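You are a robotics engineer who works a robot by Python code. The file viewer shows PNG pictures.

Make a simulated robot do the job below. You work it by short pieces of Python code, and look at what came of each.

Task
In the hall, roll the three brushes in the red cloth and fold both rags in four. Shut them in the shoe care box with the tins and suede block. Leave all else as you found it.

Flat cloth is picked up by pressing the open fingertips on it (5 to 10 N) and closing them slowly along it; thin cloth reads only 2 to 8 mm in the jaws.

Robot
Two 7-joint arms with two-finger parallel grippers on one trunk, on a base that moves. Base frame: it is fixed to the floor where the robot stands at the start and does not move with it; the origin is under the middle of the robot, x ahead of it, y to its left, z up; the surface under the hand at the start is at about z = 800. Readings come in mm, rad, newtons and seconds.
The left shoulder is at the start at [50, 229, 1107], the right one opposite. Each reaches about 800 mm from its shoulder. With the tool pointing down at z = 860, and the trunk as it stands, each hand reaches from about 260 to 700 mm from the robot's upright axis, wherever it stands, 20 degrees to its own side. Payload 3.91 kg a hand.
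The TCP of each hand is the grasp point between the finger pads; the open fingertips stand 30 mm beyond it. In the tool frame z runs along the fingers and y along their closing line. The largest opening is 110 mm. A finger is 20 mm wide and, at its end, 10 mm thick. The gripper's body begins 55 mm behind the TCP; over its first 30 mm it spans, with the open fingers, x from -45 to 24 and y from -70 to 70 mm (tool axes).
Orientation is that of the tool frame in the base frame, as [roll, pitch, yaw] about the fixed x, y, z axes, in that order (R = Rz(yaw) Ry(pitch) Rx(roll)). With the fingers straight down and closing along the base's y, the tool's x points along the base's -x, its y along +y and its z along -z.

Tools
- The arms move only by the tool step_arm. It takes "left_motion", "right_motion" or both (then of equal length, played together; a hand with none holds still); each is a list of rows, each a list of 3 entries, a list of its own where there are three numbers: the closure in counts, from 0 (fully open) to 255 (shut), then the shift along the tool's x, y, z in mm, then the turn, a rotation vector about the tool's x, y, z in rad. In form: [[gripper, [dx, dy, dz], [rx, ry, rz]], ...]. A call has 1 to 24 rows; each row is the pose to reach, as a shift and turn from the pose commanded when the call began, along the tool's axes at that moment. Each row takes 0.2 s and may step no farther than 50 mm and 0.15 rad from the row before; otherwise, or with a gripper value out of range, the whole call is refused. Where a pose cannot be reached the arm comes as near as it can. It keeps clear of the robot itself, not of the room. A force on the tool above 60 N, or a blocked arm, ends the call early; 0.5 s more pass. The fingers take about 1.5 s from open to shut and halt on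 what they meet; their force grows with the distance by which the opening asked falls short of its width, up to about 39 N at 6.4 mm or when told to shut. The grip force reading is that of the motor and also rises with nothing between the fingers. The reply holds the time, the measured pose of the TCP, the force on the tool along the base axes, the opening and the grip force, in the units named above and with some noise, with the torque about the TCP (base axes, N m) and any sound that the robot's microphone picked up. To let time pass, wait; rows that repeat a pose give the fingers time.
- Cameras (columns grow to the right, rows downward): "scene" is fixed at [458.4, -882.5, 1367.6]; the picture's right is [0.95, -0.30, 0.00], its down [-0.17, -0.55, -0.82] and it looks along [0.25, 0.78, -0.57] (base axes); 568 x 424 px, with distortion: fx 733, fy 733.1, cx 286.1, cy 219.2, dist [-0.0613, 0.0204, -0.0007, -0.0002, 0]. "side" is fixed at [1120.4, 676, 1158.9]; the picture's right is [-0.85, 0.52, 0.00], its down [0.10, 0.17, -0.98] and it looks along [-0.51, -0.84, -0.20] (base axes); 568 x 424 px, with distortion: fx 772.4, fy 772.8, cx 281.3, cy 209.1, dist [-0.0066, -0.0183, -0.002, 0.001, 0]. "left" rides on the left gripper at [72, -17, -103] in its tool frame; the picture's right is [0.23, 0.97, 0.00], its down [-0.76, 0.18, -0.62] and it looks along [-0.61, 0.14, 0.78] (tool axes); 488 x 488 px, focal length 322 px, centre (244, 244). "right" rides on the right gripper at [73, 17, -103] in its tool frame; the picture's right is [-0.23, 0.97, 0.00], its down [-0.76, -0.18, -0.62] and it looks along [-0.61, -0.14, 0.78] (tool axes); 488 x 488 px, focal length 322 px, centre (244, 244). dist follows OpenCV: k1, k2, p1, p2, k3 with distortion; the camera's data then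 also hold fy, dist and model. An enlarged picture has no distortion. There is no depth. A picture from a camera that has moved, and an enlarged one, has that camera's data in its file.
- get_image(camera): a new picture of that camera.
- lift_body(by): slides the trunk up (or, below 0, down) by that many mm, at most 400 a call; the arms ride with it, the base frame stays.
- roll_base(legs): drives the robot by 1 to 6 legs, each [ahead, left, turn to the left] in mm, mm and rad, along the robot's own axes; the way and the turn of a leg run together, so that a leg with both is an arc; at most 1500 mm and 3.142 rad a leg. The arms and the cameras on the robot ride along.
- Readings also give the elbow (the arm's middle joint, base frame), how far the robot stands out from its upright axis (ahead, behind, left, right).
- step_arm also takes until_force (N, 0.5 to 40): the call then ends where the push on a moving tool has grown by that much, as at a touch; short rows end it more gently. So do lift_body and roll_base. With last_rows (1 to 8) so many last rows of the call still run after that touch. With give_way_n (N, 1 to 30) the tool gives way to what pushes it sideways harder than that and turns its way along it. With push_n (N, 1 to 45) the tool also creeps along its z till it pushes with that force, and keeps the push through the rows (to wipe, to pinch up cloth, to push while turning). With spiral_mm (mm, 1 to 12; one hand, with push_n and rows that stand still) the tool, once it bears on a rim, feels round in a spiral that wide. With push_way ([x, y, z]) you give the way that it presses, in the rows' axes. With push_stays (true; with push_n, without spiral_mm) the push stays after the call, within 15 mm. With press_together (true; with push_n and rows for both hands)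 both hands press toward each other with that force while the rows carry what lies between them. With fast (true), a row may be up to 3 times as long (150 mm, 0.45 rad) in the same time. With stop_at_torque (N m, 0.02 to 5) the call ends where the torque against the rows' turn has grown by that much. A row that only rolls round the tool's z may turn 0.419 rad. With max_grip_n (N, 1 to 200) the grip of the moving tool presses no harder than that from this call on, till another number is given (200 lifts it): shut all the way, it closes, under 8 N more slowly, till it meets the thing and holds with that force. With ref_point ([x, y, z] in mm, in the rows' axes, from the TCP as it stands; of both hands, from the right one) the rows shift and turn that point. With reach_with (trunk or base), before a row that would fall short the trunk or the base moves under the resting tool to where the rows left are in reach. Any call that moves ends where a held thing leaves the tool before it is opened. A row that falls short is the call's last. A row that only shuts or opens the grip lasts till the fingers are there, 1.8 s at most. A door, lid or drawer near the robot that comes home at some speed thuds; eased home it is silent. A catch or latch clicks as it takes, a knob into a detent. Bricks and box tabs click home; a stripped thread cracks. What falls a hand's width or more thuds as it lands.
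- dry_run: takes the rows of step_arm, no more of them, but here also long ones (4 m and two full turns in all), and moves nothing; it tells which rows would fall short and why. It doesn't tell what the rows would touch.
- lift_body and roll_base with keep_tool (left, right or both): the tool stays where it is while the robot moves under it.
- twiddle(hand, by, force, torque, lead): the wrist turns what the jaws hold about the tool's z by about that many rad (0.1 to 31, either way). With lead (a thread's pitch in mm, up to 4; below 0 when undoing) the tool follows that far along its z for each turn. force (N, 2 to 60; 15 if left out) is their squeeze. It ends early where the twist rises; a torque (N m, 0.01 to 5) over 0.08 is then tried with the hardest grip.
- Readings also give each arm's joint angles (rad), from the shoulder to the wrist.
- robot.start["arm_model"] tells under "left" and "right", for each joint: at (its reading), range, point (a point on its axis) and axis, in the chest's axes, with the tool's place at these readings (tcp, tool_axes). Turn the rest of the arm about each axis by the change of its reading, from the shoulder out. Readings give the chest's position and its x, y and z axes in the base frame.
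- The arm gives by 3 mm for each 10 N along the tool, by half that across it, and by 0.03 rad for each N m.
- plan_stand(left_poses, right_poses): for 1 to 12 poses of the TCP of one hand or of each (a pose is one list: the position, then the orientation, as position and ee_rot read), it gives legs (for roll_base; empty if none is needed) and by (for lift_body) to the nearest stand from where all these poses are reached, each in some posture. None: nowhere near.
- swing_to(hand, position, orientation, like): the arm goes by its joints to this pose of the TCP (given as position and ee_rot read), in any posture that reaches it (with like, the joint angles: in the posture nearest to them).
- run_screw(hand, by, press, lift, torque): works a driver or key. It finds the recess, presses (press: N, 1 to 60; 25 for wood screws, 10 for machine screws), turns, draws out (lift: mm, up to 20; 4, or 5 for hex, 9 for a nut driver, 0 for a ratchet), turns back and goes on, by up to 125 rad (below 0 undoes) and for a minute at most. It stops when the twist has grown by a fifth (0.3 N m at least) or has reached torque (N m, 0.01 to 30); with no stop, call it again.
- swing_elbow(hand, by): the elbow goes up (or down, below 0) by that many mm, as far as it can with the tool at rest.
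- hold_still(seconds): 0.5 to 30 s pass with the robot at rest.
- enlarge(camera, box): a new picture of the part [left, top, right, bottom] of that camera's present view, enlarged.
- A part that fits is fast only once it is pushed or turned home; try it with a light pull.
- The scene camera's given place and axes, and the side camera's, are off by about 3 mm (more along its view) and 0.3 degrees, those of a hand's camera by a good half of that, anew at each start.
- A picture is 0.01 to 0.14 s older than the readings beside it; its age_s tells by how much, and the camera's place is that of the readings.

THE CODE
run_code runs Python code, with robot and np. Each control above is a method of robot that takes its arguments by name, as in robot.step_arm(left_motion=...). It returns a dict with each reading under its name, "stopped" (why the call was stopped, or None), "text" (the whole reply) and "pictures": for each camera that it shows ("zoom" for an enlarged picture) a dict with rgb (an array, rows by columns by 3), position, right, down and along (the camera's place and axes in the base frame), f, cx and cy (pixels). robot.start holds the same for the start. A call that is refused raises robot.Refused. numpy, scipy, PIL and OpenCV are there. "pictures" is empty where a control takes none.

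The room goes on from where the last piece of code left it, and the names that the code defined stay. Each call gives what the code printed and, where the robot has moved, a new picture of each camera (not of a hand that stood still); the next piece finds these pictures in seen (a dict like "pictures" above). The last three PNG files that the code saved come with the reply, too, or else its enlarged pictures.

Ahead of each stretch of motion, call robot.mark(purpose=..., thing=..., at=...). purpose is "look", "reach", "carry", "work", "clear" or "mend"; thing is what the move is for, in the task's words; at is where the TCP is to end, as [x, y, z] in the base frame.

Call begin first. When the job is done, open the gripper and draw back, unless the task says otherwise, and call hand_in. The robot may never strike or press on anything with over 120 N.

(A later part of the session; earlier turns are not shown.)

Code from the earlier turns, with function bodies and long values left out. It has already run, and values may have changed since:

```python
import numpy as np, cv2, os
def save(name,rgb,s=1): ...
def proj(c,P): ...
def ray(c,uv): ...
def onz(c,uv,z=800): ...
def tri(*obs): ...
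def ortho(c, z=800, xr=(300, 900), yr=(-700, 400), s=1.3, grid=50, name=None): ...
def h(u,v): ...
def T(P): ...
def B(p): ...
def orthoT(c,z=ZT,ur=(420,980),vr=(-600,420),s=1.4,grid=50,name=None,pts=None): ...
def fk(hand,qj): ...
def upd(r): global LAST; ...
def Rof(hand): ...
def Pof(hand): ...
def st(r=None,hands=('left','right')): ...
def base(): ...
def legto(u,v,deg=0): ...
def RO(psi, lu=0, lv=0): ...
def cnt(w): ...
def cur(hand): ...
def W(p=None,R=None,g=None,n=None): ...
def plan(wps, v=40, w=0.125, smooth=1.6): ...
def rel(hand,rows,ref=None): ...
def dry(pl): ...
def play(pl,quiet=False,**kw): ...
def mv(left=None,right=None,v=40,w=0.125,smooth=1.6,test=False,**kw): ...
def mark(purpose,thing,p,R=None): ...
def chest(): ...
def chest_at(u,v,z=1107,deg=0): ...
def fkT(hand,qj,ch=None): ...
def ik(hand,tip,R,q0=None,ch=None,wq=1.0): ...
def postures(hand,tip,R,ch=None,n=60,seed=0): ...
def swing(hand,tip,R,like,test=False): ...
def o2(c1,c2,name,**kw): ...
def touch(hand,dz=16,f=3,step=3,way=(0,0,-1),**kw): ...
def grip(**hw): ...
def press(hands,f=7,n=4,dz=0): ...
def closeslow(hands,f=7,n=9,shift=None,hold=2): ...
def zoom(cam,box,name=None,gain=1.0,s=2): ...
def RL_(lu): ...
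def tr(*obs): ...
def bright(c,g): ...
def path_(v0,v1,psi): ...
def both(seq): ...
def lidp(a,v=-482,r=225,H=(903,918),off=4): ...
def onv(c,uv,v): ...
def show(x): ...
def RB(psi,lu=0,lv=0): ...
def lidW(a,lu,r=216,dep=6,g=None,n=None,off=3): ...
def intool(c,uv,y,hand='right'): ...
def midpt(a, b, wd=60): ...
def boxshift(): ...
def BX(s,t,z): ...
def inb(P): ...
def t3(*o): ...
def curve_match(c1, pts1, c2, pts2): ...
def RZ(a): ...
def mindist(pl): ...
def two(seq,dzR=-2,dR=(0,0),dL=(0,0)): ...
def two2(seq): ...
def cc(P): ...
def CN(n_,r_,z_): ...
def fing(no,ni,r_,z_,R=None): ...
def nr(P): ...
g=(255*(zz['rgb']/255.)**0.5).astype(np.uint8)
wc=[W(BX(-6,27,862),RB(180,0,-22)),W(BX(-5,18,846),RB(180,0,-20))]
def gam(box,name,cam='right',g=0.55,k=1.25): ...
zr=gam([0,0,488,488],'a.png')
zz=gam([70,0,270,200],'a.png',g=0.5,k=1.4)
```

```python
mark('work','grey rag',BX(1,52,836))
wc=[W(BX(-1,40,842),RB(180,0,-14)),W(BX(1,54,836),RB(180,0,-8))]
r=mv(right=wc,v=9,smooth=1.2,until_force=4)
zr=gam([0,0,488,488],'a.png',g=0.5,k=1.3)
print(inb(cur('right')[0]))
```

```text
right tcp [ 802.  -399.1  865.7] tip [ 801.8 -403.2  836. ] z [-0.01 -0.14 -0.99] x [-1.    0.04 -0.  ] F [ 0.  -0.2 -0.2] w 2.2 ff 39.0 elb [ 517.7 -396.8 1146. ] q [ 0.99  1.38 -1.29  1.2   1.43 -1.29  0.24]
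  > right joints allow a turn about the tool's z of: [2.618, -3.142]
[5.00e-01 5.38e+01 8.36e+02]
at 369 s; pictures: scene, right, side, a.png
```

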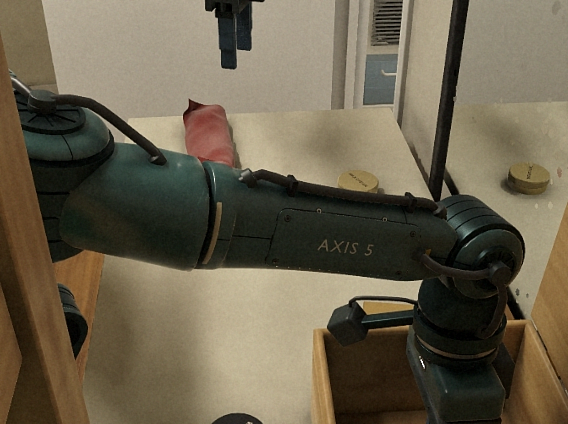

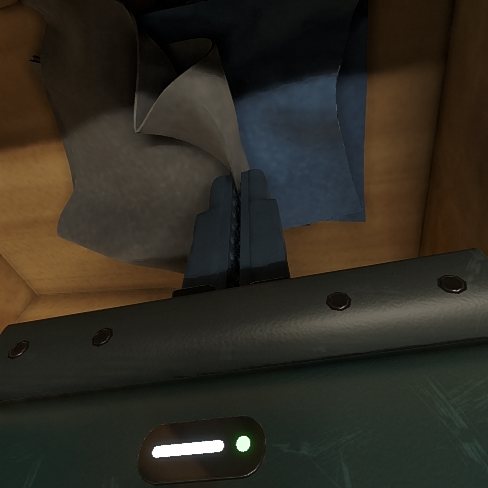

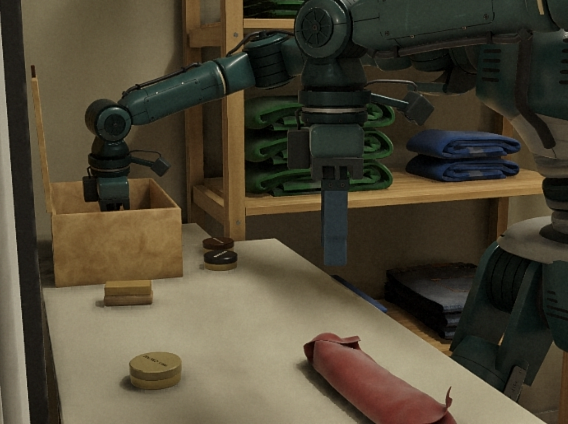

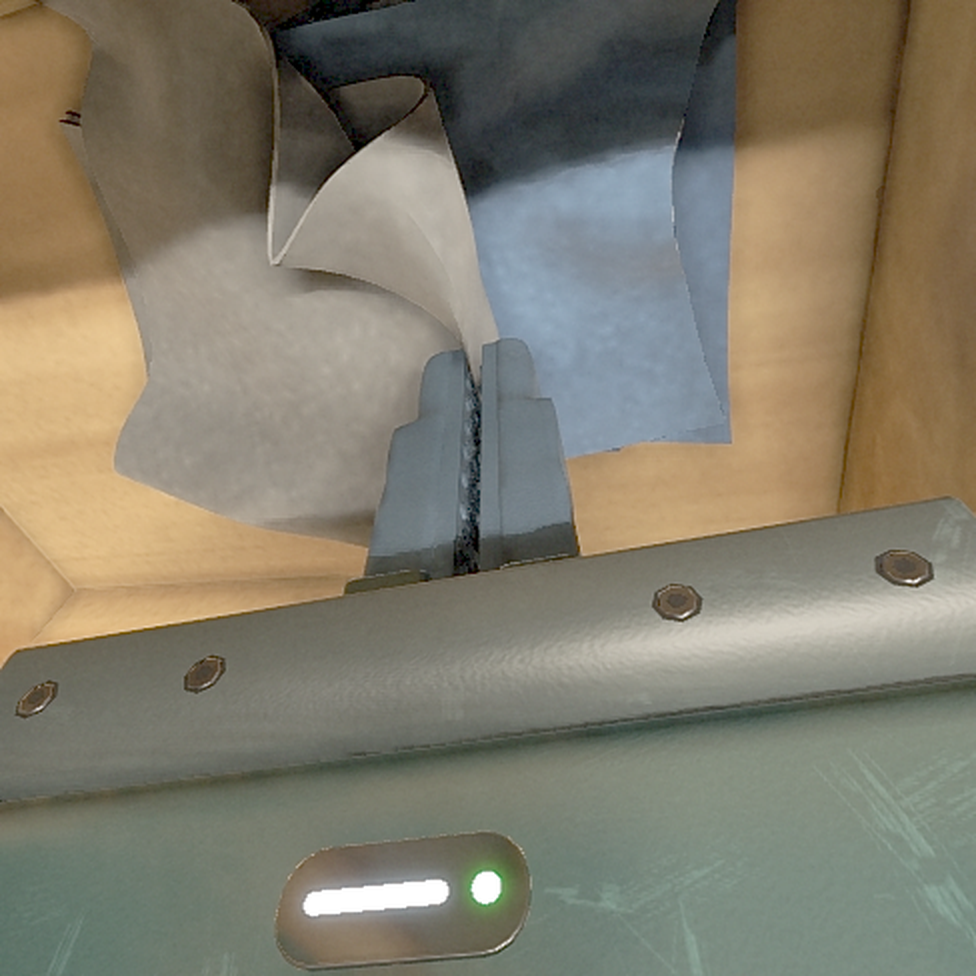

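```python
mark('clear','grey rag',BX(-5,60,900))
wc=[W(BX(1,69,836),RB(180,0,-1),g=30,n=3),W(BX(1,94,835),RB(180,0,10),n=3)]
r=mv(right=wc,v=9,smooth=1.2,until_force=5)
if not r['stopped']:
    r=mv(right=[W(BX(1,94,868),RB(180,0,8)),W(BX(0,55,905),RB(180,0,0))],v=22)
zr=gam([0,0,488,488],'a.png',g=0.5,k=1.3)
print(inb(cur('right')[0]))
```

```text
right tcp [ 804.6 -369.1  864.5] tip [ 804.8 -364.   834.9] z [ 0.01  0.17 -0.99] x [-1.    0.05  0.  ] F [-0.1  0.1 -0.1] w 30.0 ff 0.1 elb [ 516.9 -397.2 1141.9] q [ 0.93  1.37 -1.22  1.11  1.77 -1.25  0.04]
  > right joints allow a turn about the tool's z of: [2.967, -2.967]
right tcp [ 801.1 -401.8  935.4] tip [ 801.1 -401.6  905.4] z [-0.    0.01 -1.  ] x [-1.    0.05  0.  ] F [ 0.3  0.2 -0.4] w 30.0 ff 0.2 elb [ 503.6 -407.1 1163.9] q [ 1.05  1.45 -1.16  1.2   1.56 -1.44  0.13]
  > right joints allow a turn about the tool's z of: [2.793, -3.142]
[-3.000e-01  5.540e+01  9.054e+02]
at 372 s; pictures: scene, right, side, a.png
```

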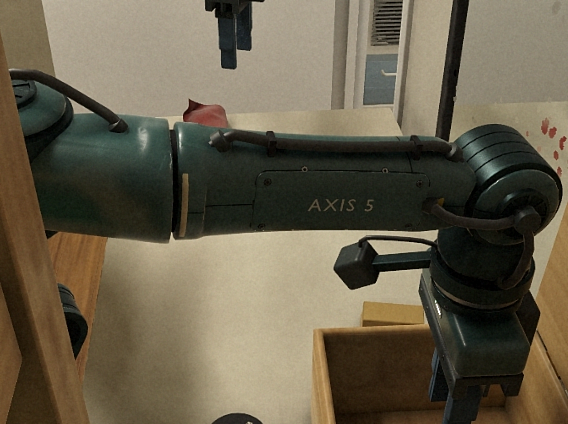

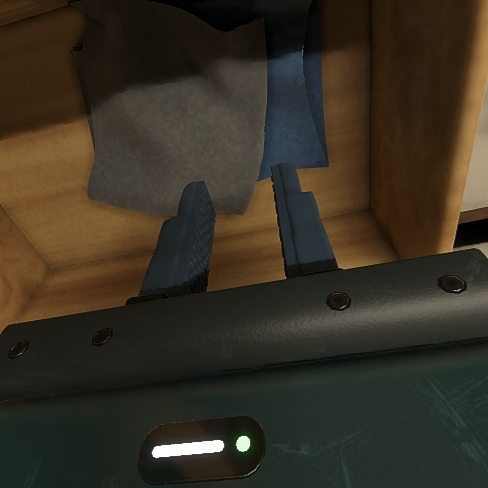

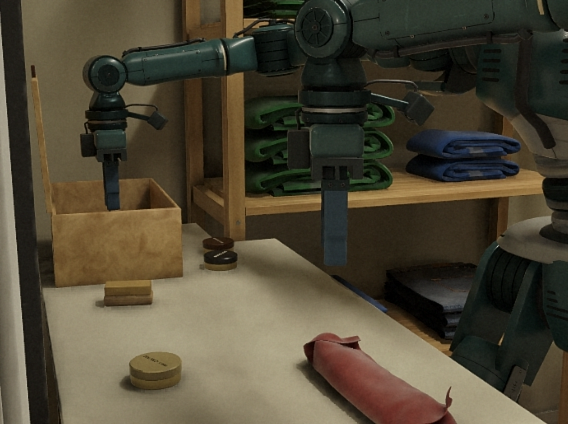

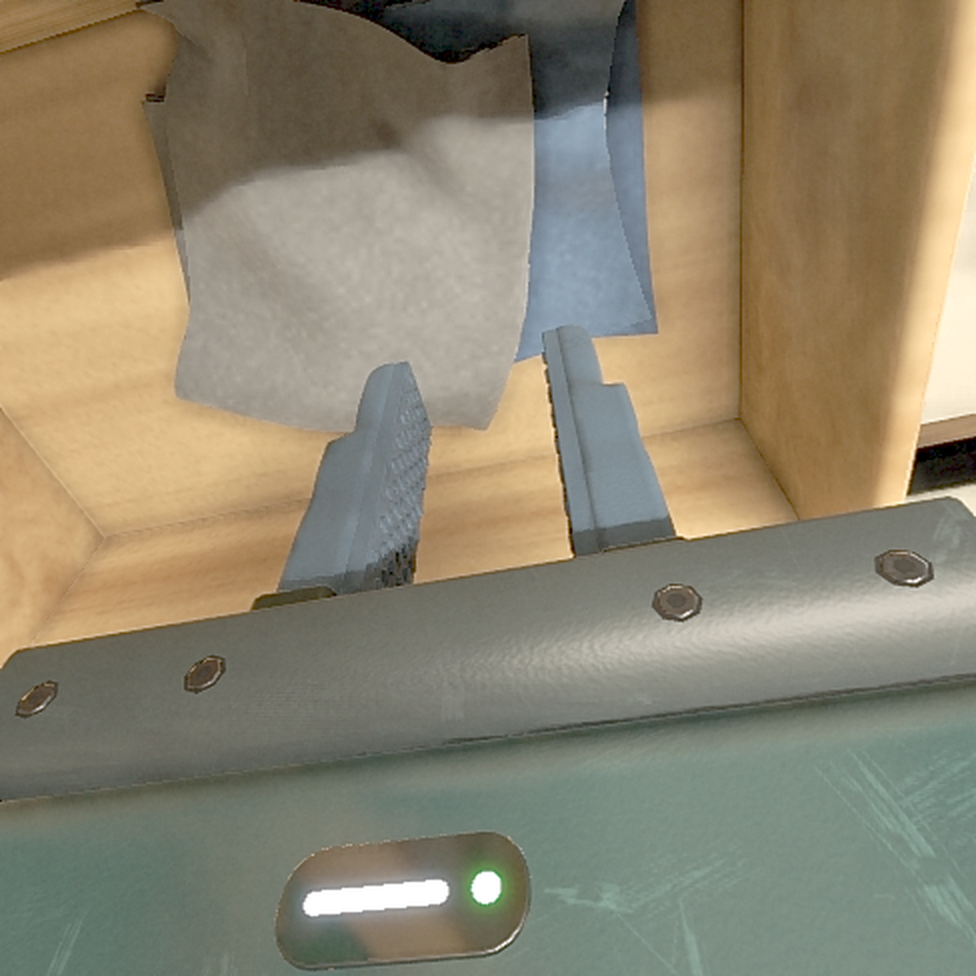

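```python
for a,z_ in [((178,395),820),((485,428),830),((528,35),830),((145,98),812),((140,5),820),((187,285),812),((657,332),812),((104,537),809),((738,420),809),((520,360),815)]:
    print(a,inb(T(onz(zr,h(*a),z_))))
zz=gam([50,0,350,240],'a.png',g=0.5,k=1.4)
z2=zoom('scene',[150,80,270,200],'b.png',1.3)
z3=zoom('side',[290,310,480,424],'c.png',1.4)
```

```text
(178, 395) [ 22.4 -72.3 820. ]
(485, 428) [ 58.5  40.9 830. ]
(528, 35) [-58.9  80.8 830. ]
(145, 98) [-69.  -33.8 812. ]
(140, 5) [-88.9 -19.5 820. ]
(187, 285) [-14.  -51.1 812. ]
(657, 332) [ 43.4 111.1 812. ]
(104, 537) [  89.4 -154.6  809. ]
(738, 420) [ 92.8 141.9 809. ]
(520, 360) [ 41.2  58.9 815. ]
at 372 s; pictures: a.png, b.png, c.png
```

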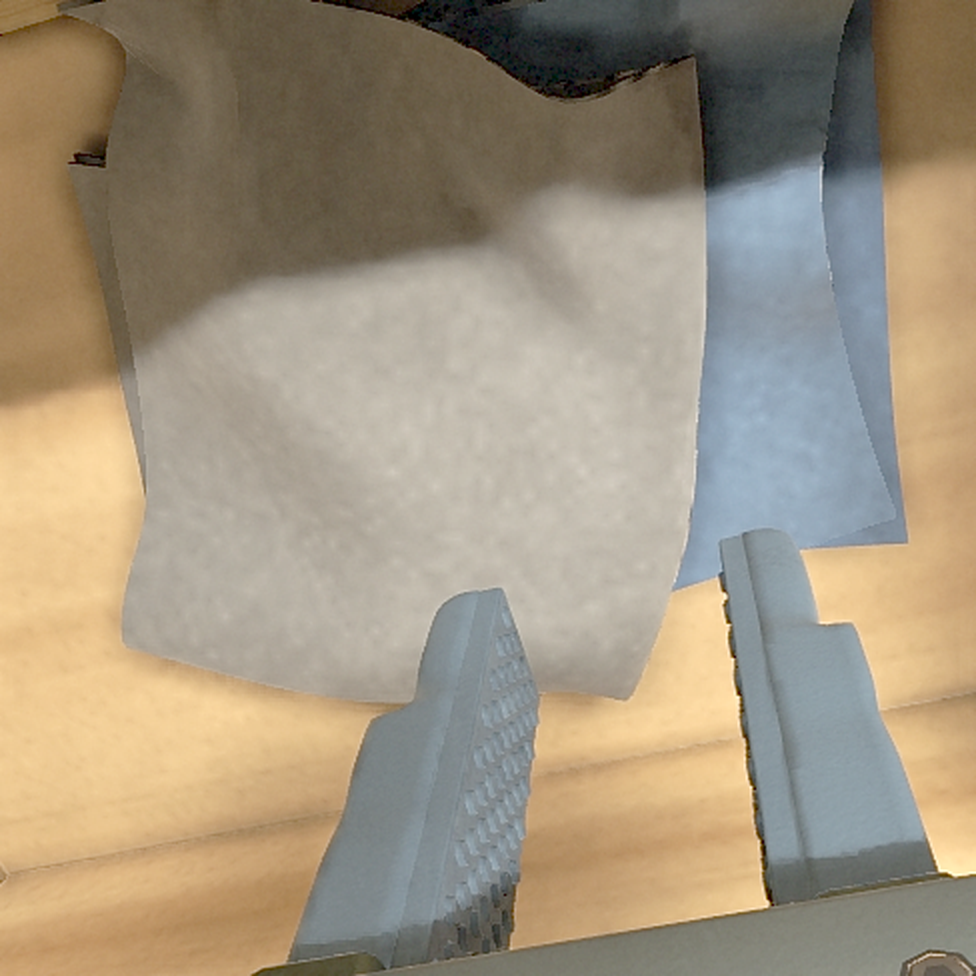

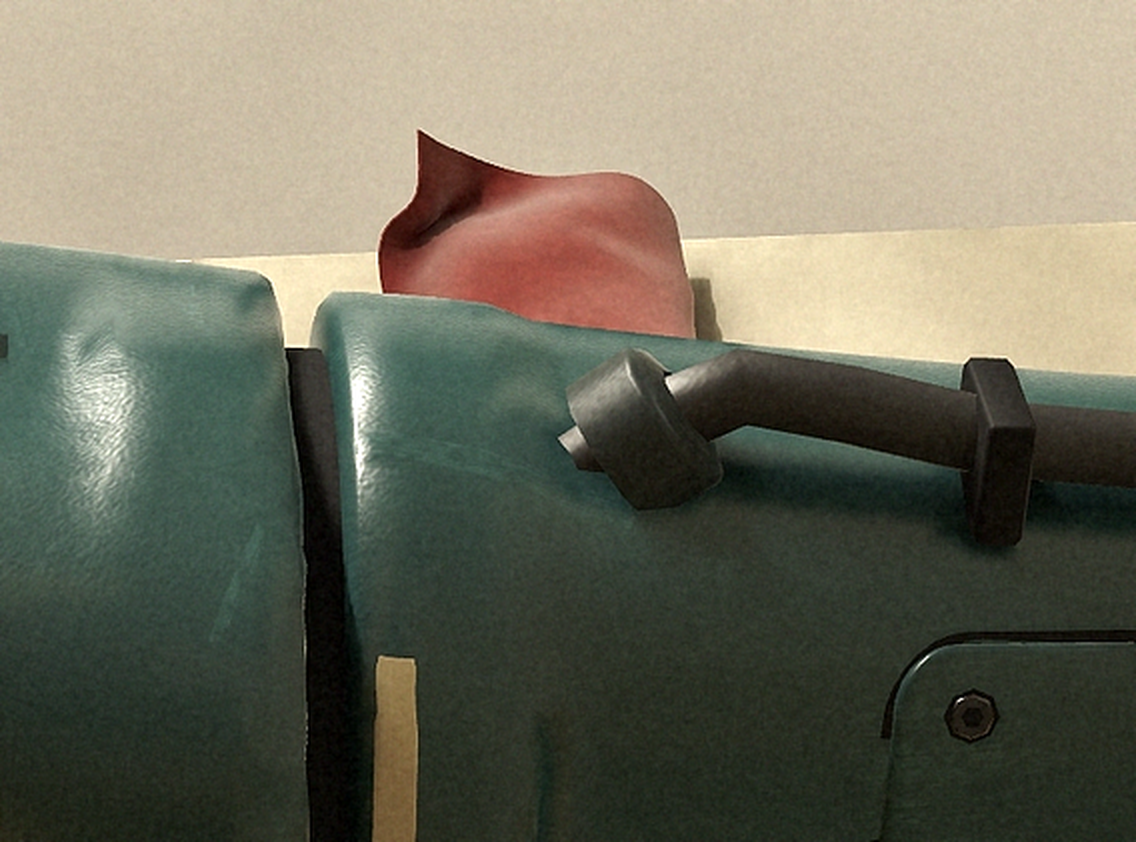

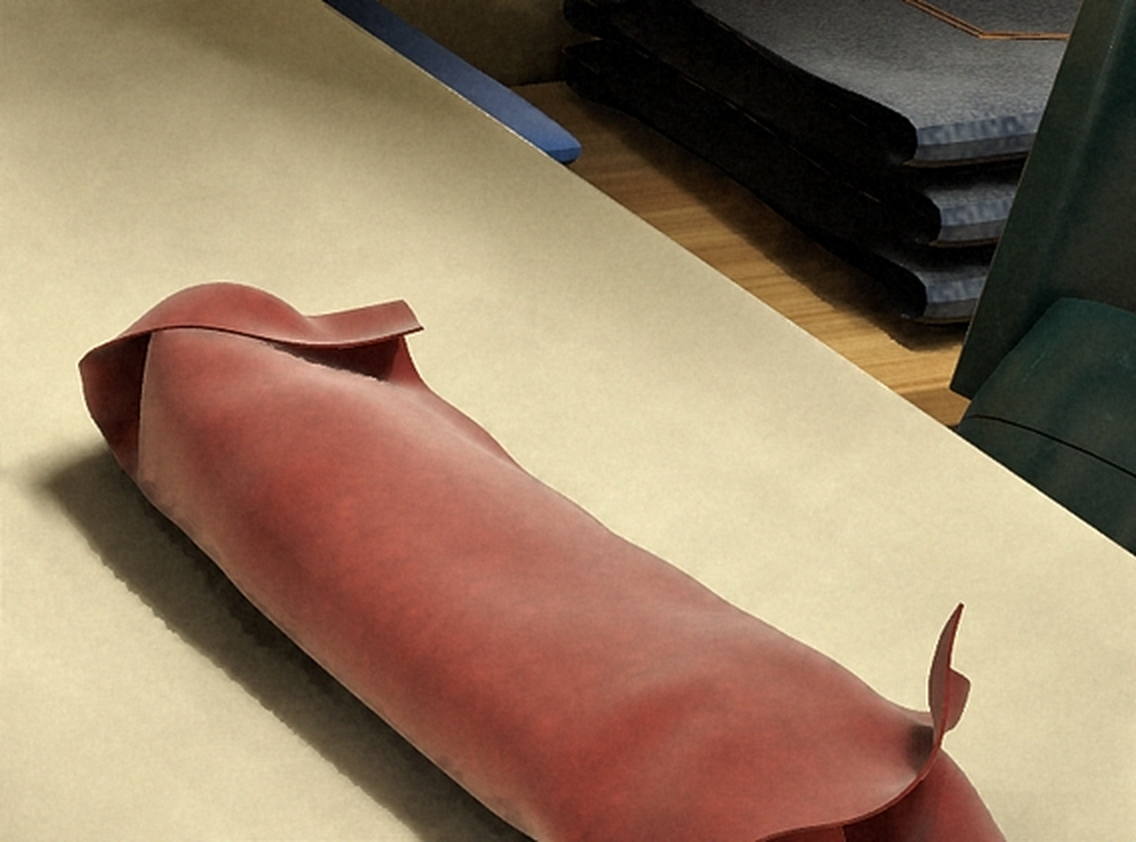

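```python
cl=robot.get_image(camera='left')['pictures']['left']
im=orthoT(bright(cl,1.3),z=818,ur=(540,720),vr=(60,380),s=3.3,name='a.png',grid=20)
zl=gam([40,0,440,200],'b.png',cam='left',g=0.7,k=1.2)
```

```text
at 372 s; pictures: a.png, b.png
```

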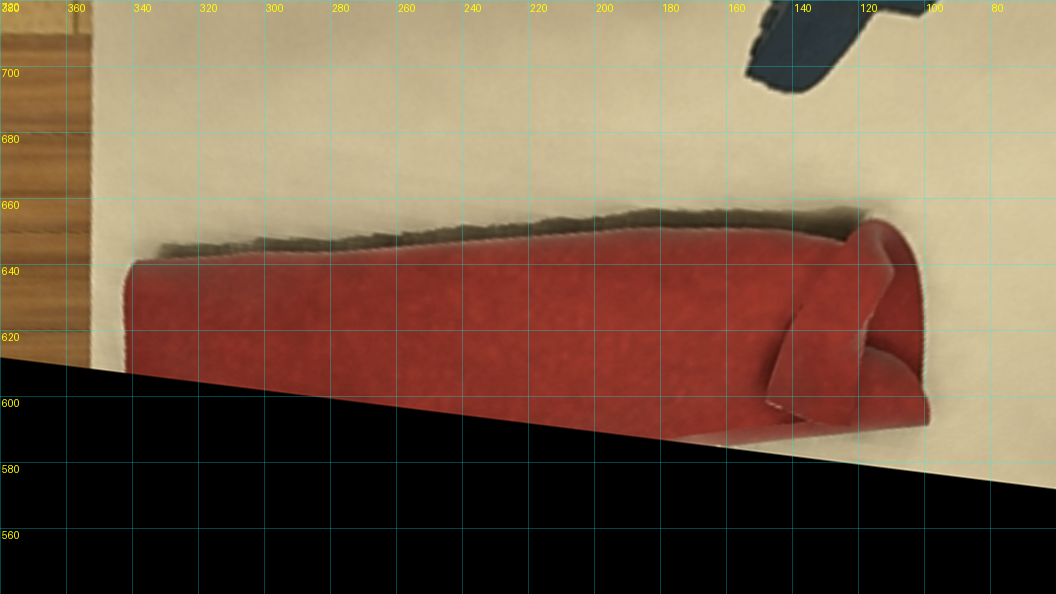

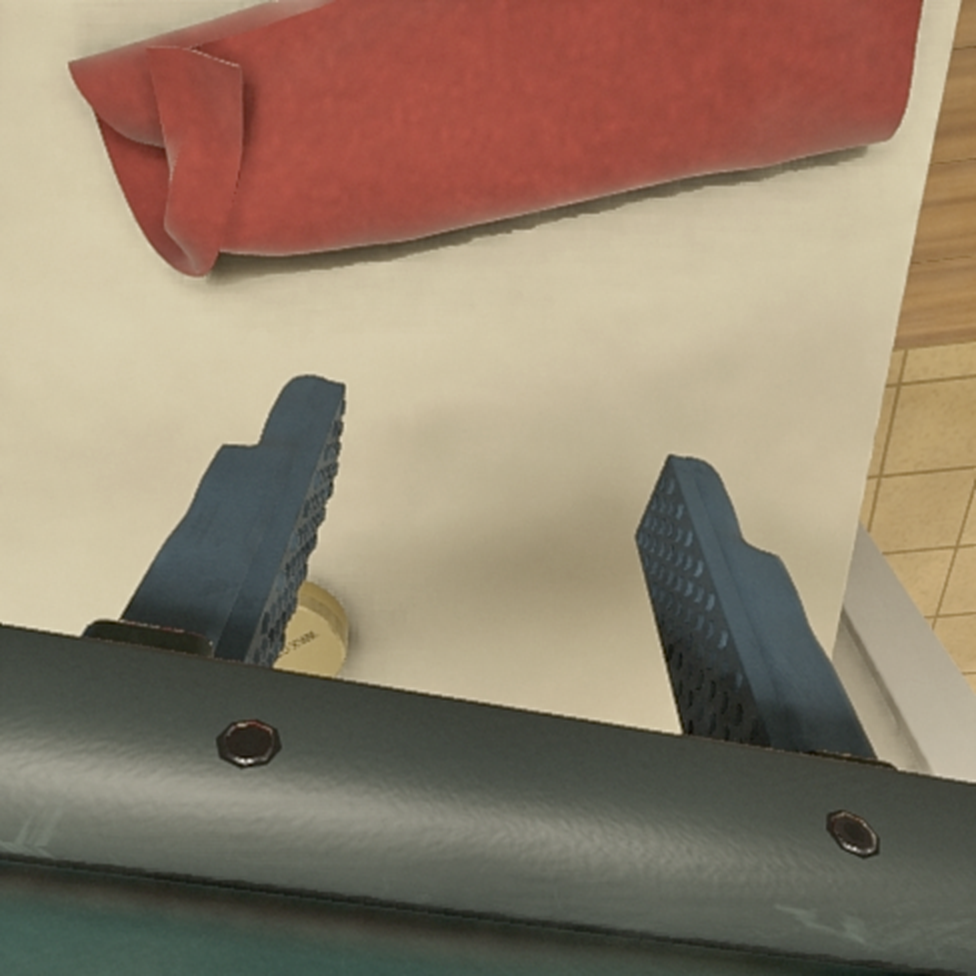

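```python
Rroll=RO(273.5)
wr=[W(BX(-8,60,975),RB(183),g=40),W([720,-200,985],RO(205),g=70),W([650,60,950],RO(250),g=96),W([616,220,890],Rroll,g=96)]
wl=[W([640,260,985]),W([590,380,1010],RO(175)),W([530,470,1020],RO(190)),W([500,500,1020],RO(195))]
pl=plan(dict(right=wr,left=wl),v=42)
dry(pl); mindist(pl)
```

```text
19 rows; dry: every row is in reach
0 gap 498 sep 642 r [ 800. -401.  919.] 0.0 [ 1.1  1.5 -1.1  1.2  1.6 -1.5  0.1] [ 501. -409. 1167.] l [657. 224. 964.] 0.0 [ 1.7  0.2 -1.7  1.5 -1.4  1.5 -2.6] [ 464.  450. 1219.]
2 gap 518 sep 665 r [ 786. -375.  974.] 0.0 [ 1.1  1.5 -1.1  1.4  1.5 -1.6  0.1] [ 488. -416. 1179.] l [635. 272. 987.] 0.0 [ 1.7  0.4 -1.7  1.7 -1.4  1.5 -2.6] [ 433.  492. 1232.]
4 gap 485 sep 635 r [ 757. -298.  980.] 0.0 [ 1.1  1.5 -1.1  1.7  1.6 -1.6  0.3] [ 482. -419. 1182.] l [615. 320. 997.] 0.0 [ 1.8  0.6 -1.7  1.8 -1.4  1.5 -2.5] [ 398.  526. 1236.]
6 gap 452 sep 603 r [ 728. -220.  984.] 0.0 [ 1.2  1.5 -1.1  1.9  1.6 -1.7  0.4] [ 497. -412. 1175.] l [ 595.  367. 1007.] 0.0 [ 1.8  0.7 -1.7  1.8 -1.4  1.5 -2.5] [ 360.  554. 1237.]
8 gap 408 sep 557 r [ 704. -141.  977.] 0.0 [ 1.2  1.3 -1.1  2.   1.5 -1.7  0.4] [ 535. -387. 1158.] l [ 576.  400. 1012.] 0.0 [ 1.8  0.8 -1.7  1.9 -1.4  1.5 -2.5] [ 329.  571. 1236.]
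10 gap 363 sep 507 r [683. -61. 966.] 0.0 [ 1.2  1.1 -1.1  2.1  1.5 -1.7  0.4] [ 582. -340. 1137.] l [ 558.  428. 1015.] 0.0 [ 1.8  0.9 -1.7  1.9 -1.4  1.6 -2.5] [ 300.  583. 1234.]
12 gap 320 sep 458 r [661.  19. 956.] 0.0 [ 1.2  0.8 -1.2  2.1  1.4 -1.8  0.4] [ 623. -274. 1119.] l [ 539.  456. 1018.] 0.0 [ 1.9  1.  -1.7  1.9 -1.4  1.6 -2.5] [ 272.  592. 1230.]
14 gap 265 sep 407 r [642.  97. 936.] 0.0 [ 1.2  0.6 -1.3  2.   1.4 -1.8  0.3] [ 646. -199. 1104.] l [ 523.  477. 1020.] 0.0 [ 1.9  1.1 -1.7  1.9 -1.4  1.6 -2.5] [ 248.  598. 1226.]
16 gap 204 sep 357 r [626. 174. 907.] 0.0 [ 1.2  0.3 -1.4  1.8  1.3 -1.7  0.2] [ 648. -124. 1092.] l [ 509.  491. 1020.] 0.0 [ 1.9  1.2 -1.8  2.  -1.4  1.6 -2.5] [ 229.  601. 1222.]
18 gap 169 sep 330 r [616. 220. 890.] 0.0 [ 1.2  0.2 -1.4  1.6  1.3 -1.7  0.1] [ 641.  -79. 1088.] l [ 500.  500. 1020.] 0.0 [ 1.9  1.2 -1.8  2.  -1.4  1.6 -2.5] [ 218.  602. 1220.]
at 372 s; pictures: scene, side
```

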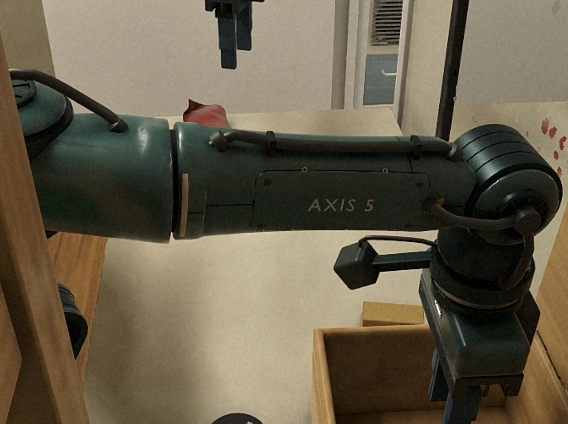

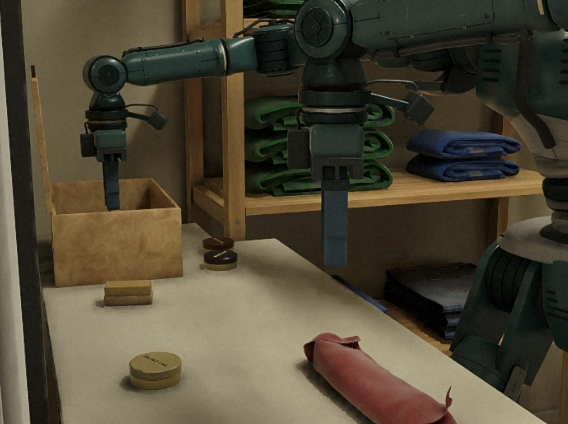

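```python
cs=robot.get_image(camera='scene')['pictures']['scene']
print([T(onz(cs,p,0)) for p in [(82,220),(108,220),(40,100),(65,135)]])
print([T(onz(cl,p,0)) for p in [(412,143),(487,137),(388,222),(487,380)]])
print(T(cs['position']),T(robot.get_image(camera='side')['pictures']['side']['position']))
wl=[W([645,255,980]),W([610,350,1000],RO(170)),W([570,430,1005],RO(180)),W([555,455,1005],RO(182))]
pl=plan(dict(right=wr,left=wl),v=42)
dry(pl); mindist(pl)
```

```text
[array([ 163.2, 1233.6,    0. ]), array([ 248.1, 1225.2,    0. ]), array([-132.8, 2158.7,    0. ]), array([  21.6, 1828.7,    0. ])]
[array([1078.5,  759.3,    0. ]), array([1089.4, 1012.7,    0. ]), array([1410.7,  727.3,    0. ]), array([2793.5, 1571.5,    0. ])]
[ 631.9 -767.9 1367.6] [ 955.4  894.2 1158.9]
19 rows; dry: every row is in reach
0 gap 497 sep 641 r [ 800. -401.  919.] 0.0 [ 1.1  1.5 -1.1  1.2  1.6 -1.5  0.1] [ 501. -409. 1167.] l [658. 223. 963.] 0.0 [ 1.7  0.2 -1.7  1.5 -1.4  1.4 -2.6] [ 465.  449. 1219.]
2 gap 509 sep 656 r [ 786. -375.  974.] 0.0 [ 1.1  1.5 -1.1  1.4  1.5 -1.6  0.1] [ 488. -416. 1179.] l [642. 264. 982.] 0.0 [ 1.7  0.4 -1.7  1.6 -1.4  1.5 -2.6] [ 440.  484. 1229.]
4 gap 466 sep 615 r [ 757. -298.  980.] 0.0 [ 1.1  1.5 -1.1  1.7  1.6 -1.6  0.3] [ 482. -419. 1182.] l [628. 302. 990.] 0.0 [ 1.8  0.5 -1.7  1.7 -1.4  1.5 -2.6] [ 414.  512. 1233.]
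6 gap 422 sep 572 r [ 728. -220.  984.] 0.0 [ 1.2  1.5 -1.1  1.9  1.6 -1.7  0.4] [ 497. -412. 1175.] l [614. 340. 998.] 0.0 [ 1.8  0.6 -1.7  1.8 -1.4  1.5 -2.6] [ 386.  536. 1235.]
8 gap 372 sep 520 r [ 704. -141.  977.] 0.0 [ 1.2  1.3 -1.1  2.   1.5 -1.7  0.4] [ 535. -387. 1158.] l [ 601.  368. 1001.] 0.0 [ 1.8  0.7 -1.7  1.8 -1.4  1.5 -2.6] [ 363.  552. 1235.]
10 gap 322 sep 465 r [683. -61. 966.] 0.0 [ 1.2  1.1 -1.1  2.1  1.5 -1.7  0.4] [ 582. -340. 1137.] l [ 589.  393. 1003.] 0.0 [ 1.8  0.8 -1.7  1.8 -1.4  1.5 -2.5] [ 342.  565. 1233.]
12 gap 276 sep 410 r [661.  19. 956.] 0.0 [ 1.2  0.8 -1.2  2.1  1.4 -1.8  0.4] [ 623. -274. 1119.] l [ 576.  417. 1004.] 0.0 [ 1.8  0.9 -1.7  1.8 -1.4  1.5 -2.5] [ 321.  575. 1232.]
14 gap 217 sep 354 r [642.  97. 936.] 0.0 [ 1.2  0.6 -1.3  2.   1.4 -1.8  0.3] [ 646. -199. 1104.] l [ 566.  436. 1005.] 0.0 [ 1.8  0.9 -1.8  1.9 -1.4  1.5 -2.6] [ 304.  582. 1230.]
16 gap 149 sep 298 r [626. 174. 907.] 0.0 [ 1.2  0.3 -1.4  1.8  1.3 -1.7  0.2] [ 648. -124. 1092.] l [ 559.  448. 1005.] 0.0 [ 1.8  1.  -1.8  1.9 -1.4  1.6 -2.6] [ 293.  587. 1228.]
18 gap 109 sep 269 r [616. 220. 890.] 0.0 [ 1.2  0.2 -1.4  1.6  1.3 -1.7  0.1] [ 641.  -79. 1088.] l [ 555.  455. 1005.] 0.0 [ 1.8  1.  -1.8  1.9 -1.4  1.6 -2.6] [ 286.  589. 1227.]
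at 372 s; pictures: scene, side
```

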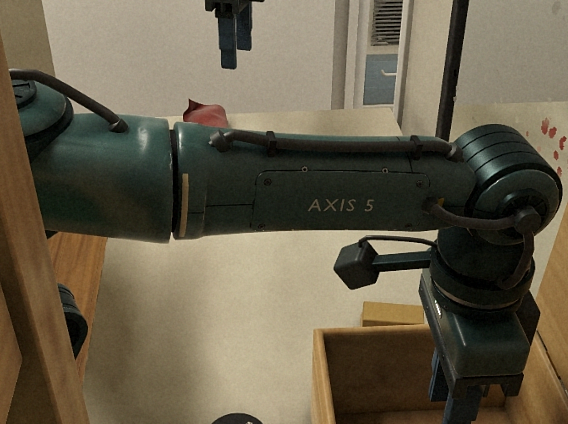

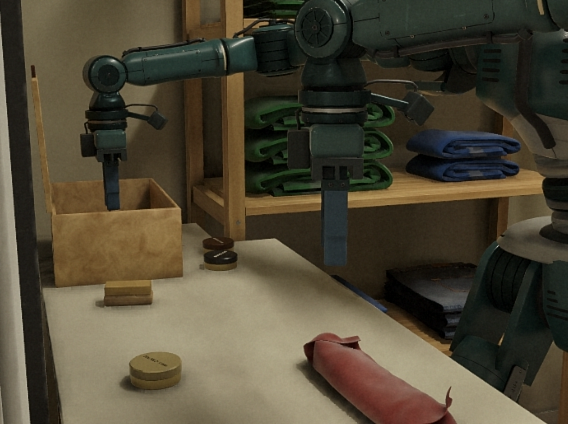

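```python
mark('reach','red cloth roll',[616,220,804])
r=play(pl)
zr=gam([0,0,488,488],'a.png',g=0.8,k=1.2)
z3=zoom('side',[280,250,500,424],'c.png',1.4)
zl=gam([0,0,488,488],'b.png',cam='left',g=0.8,k=1.2)
```

```text
right tcp [613.4 220.2 916.7] tip [613.5 220.  886.7] z [ 0. -0. -1.] x [ 0.07 -1.    0.  ] F [-0.   0.2 -0.2] w 95.5 ff 0.0 elb [ 640.3  -77.8 1084.9] q [ 1.23  0.2  -1.42  1.62  1.24 -1.67  0.09]
left tcp [ 555.   455.5 1034.6] tip [ 555.1  455.3 1004.6] z [ 0. -0. -1.] x [-1.   -0.03 -0.  ] F [-0.1 -0.2  0.3] w 59.5 ff 0.1 elb [ 284.7  589.1 1224. ] q [ 1.8   0.99 -1.74  1.87 -1.44  1.56 -2.58]
  > left joints allow a turn about the tool's z of: [0.349, -5.585]
  > right joints allow a turn about the tool's z of: [3.142, -3.142]
at 376 s; pictures: scene, right, left, side, a.png, c.png, b.png
```

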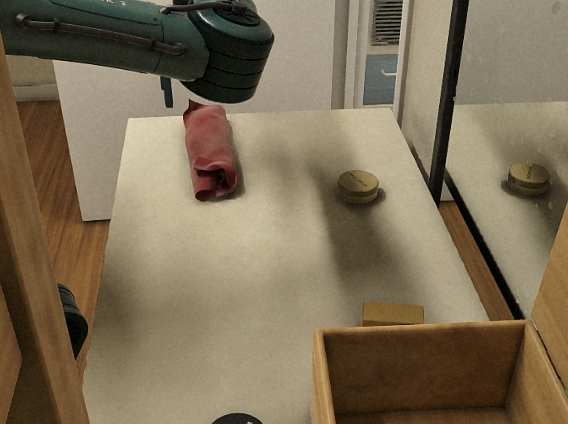

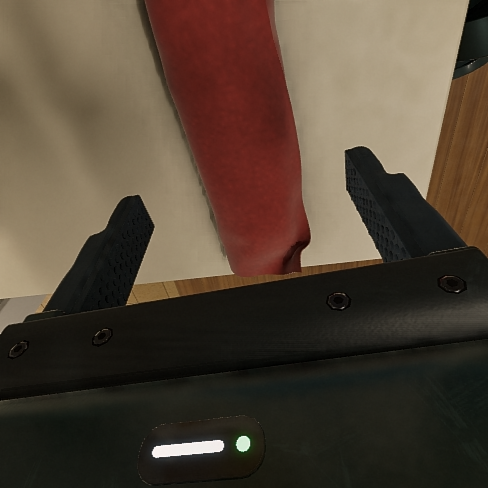

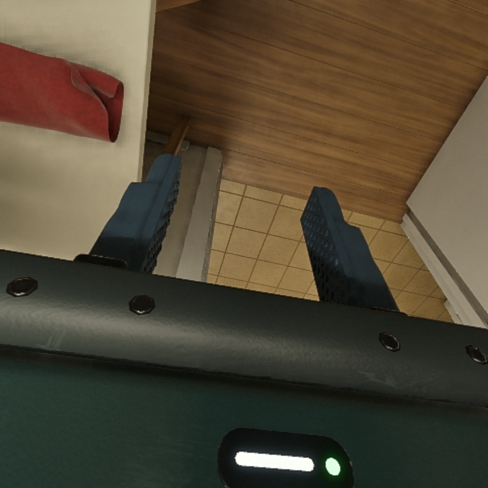

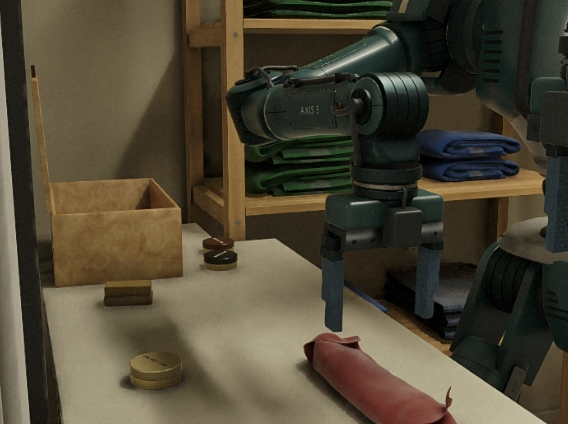

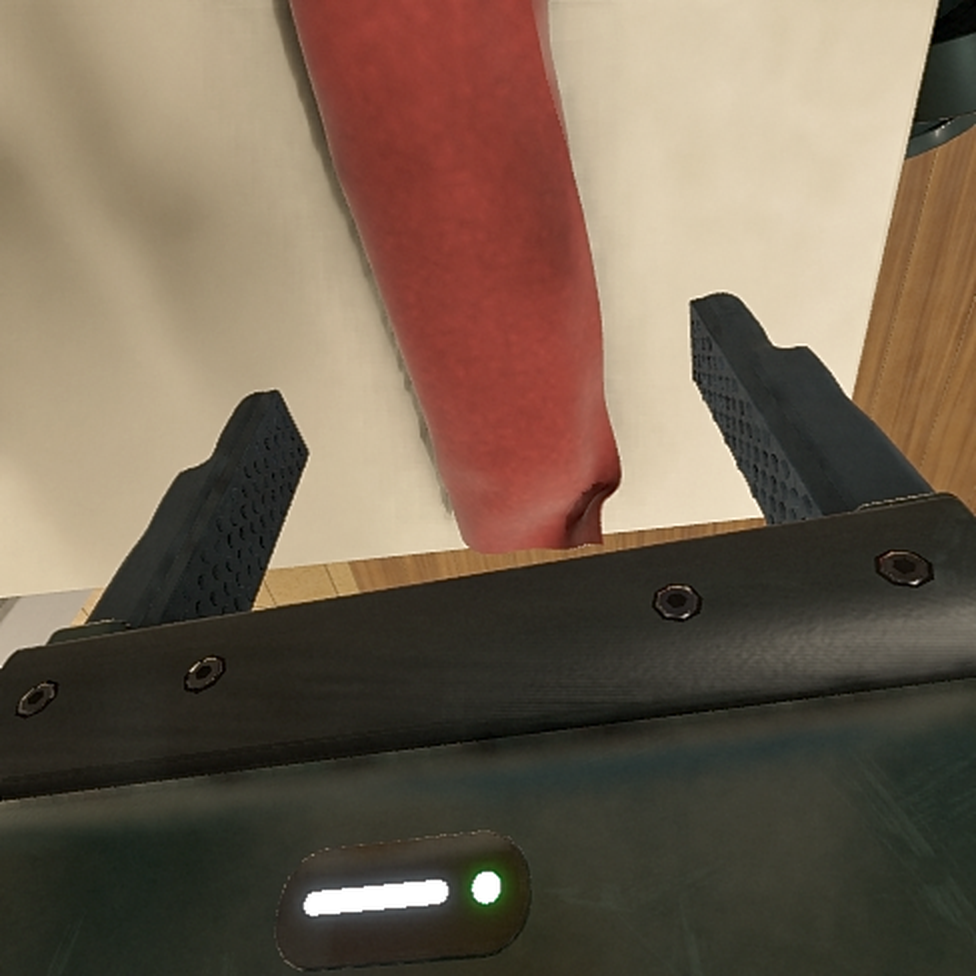

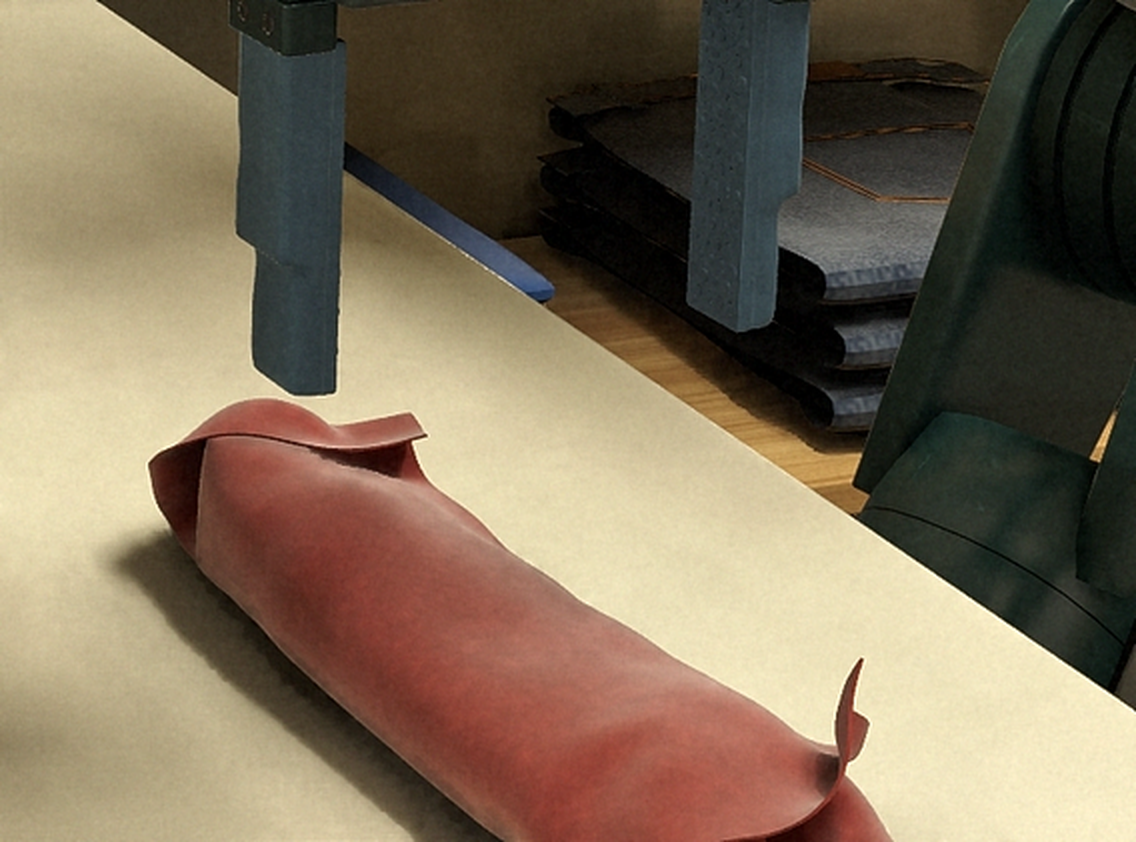

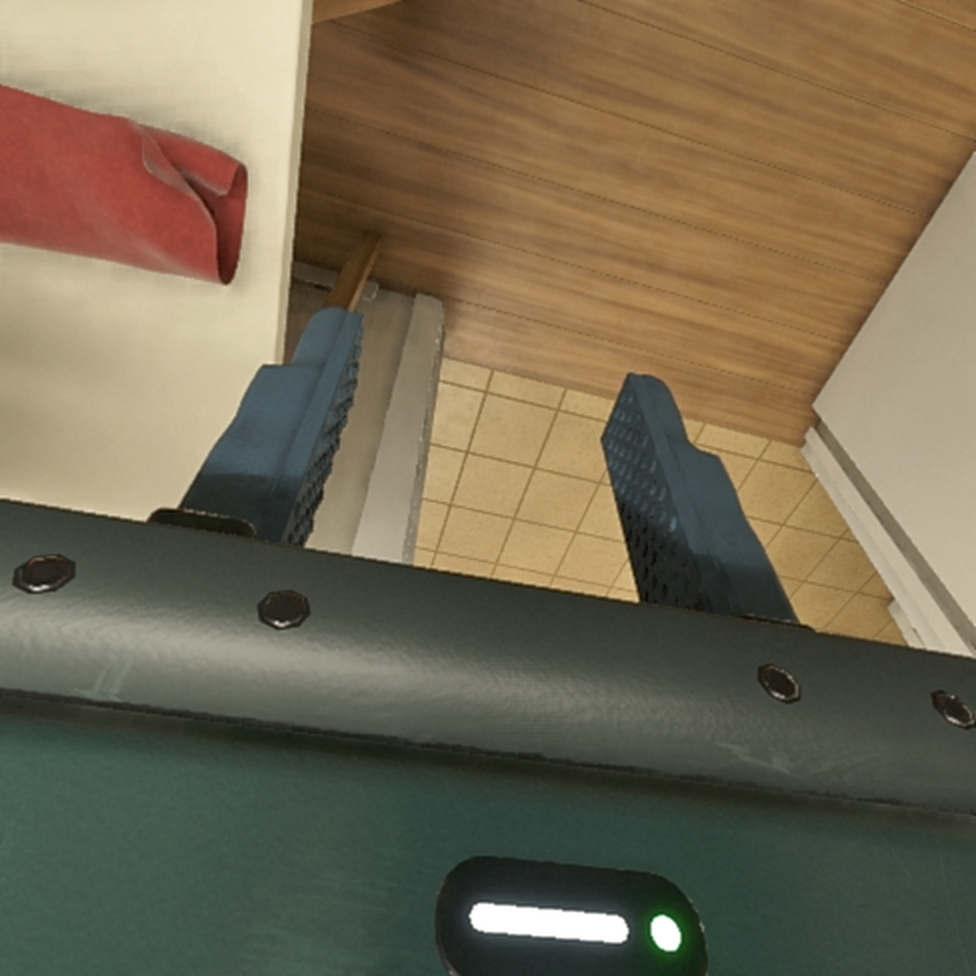

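```python
for a in [(295,5),(335,160),(378,275),(415,375),(463,540),(545,5),(570,150),(597,290),(605,380),(620,470)]:
    print(a,T(onz(zr,h(*a),818)))
z2=gam([180,140,260,210],'b.png',cam='scene',g=0.55,k=1.3)
```

```text
(295, 5) [649.2 144.8 818. ]
(335, 160) [650.3 180.3 818. ]
(378, 275) [647.1 214.3 818. ]
(415, 375) [643.8 250.7 818. ]
(463, 540) [641.9 330.7 818. ]
(545, 5) [587.5 155.  818. ]
(570, 150) [584.2 188.6 818. ]
(597, 290) [579.1 230.4 818. ]
(605, 380) [578.2 263.5 818. ]
(620, 470) [574.5 304.1 818. ]
at 376 s; pictures: b.png
```

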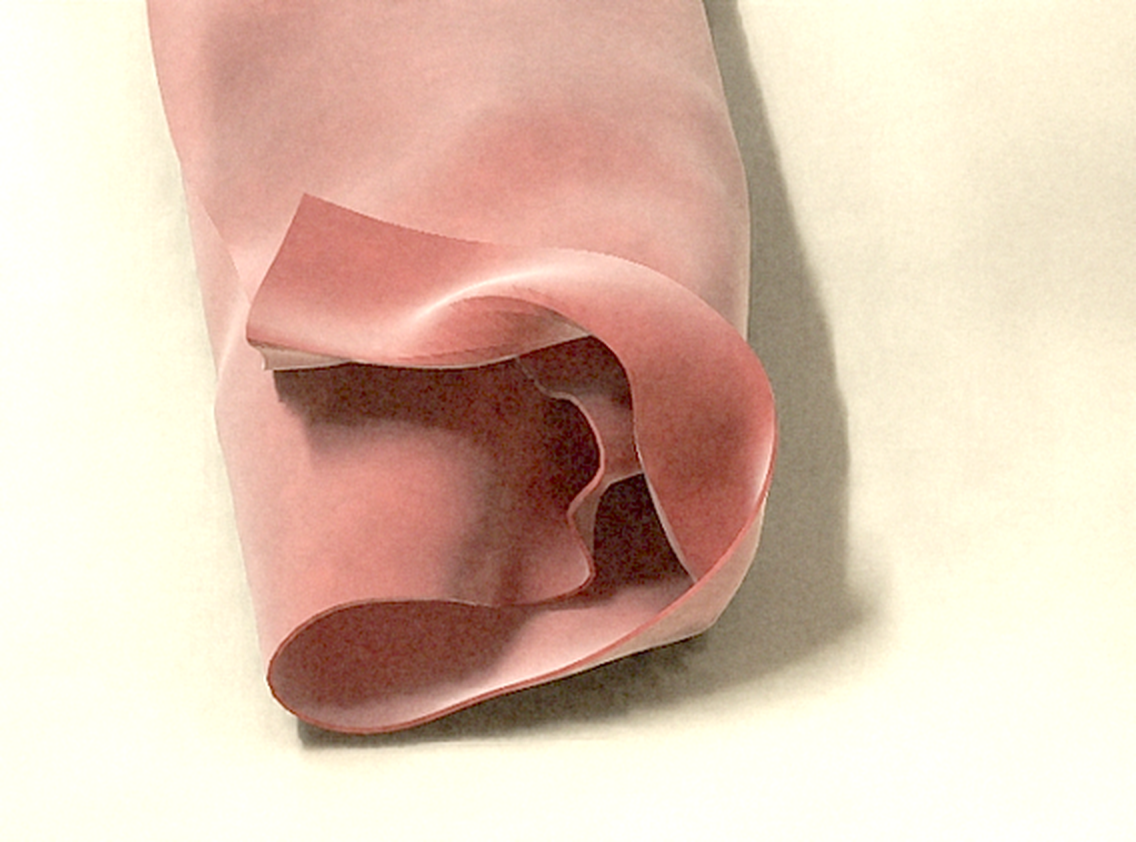

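```python
Rroll=RO(274)
r=mv(right=[W([613.5,219,812],Rroll,g=94)],v=25,quiet=True)
r=touch('right',dz=8,f=3,step=3)
p,R=cur('right')
rows=[(p,R,g) for g in (84,76,68,60,52,44,36,28,20,10,0,0)]
r=play(dict(right=rows),max_grip_n=12)
zr=gam([0,0,488,488],'a.png',g=0.8,k=1.2)
z3=zoom('side',[280,250,500,424],'c.png',1.4)
z2=gam([160,80,280,210],'b.png',cam='scene',g=0.7,k=1.2)
```

```text
right tcp [613.4 218.4 834. ] tip [613.4 218.3 804. ] z [ 0. -0. -1.] x [ 0.07 -1.    0.  ] F [ 0.3  0.2 -0.2] w 95.5 ff 0.2 elb [ 626.6  -80.4 1051.1] q [ 1.12  0.19 -1.52  1.52  1.13 -1.51  0.03]
  > right joints allow a turn about the tool's z of: [3.491, -3.142]
right tcp [613.3 218.5 834.5] tip [613.3 218.4 804.5] z [ 0. -0. -1.] x [ 0.07 -1.    0.  ] F [0.3 0.4 0.3] w 44.4 ff 9.7 elb [ 626.6  -80.4 1051.1] q [ 1.12  0.19 -1.52  1.52  1.13 -1.51  0.03]
  > right joints allow a turn about the tool's z of: [3.491, -3.142]
at 385 s; pictures: scene, right, side, a.png, c.png, b.png
```

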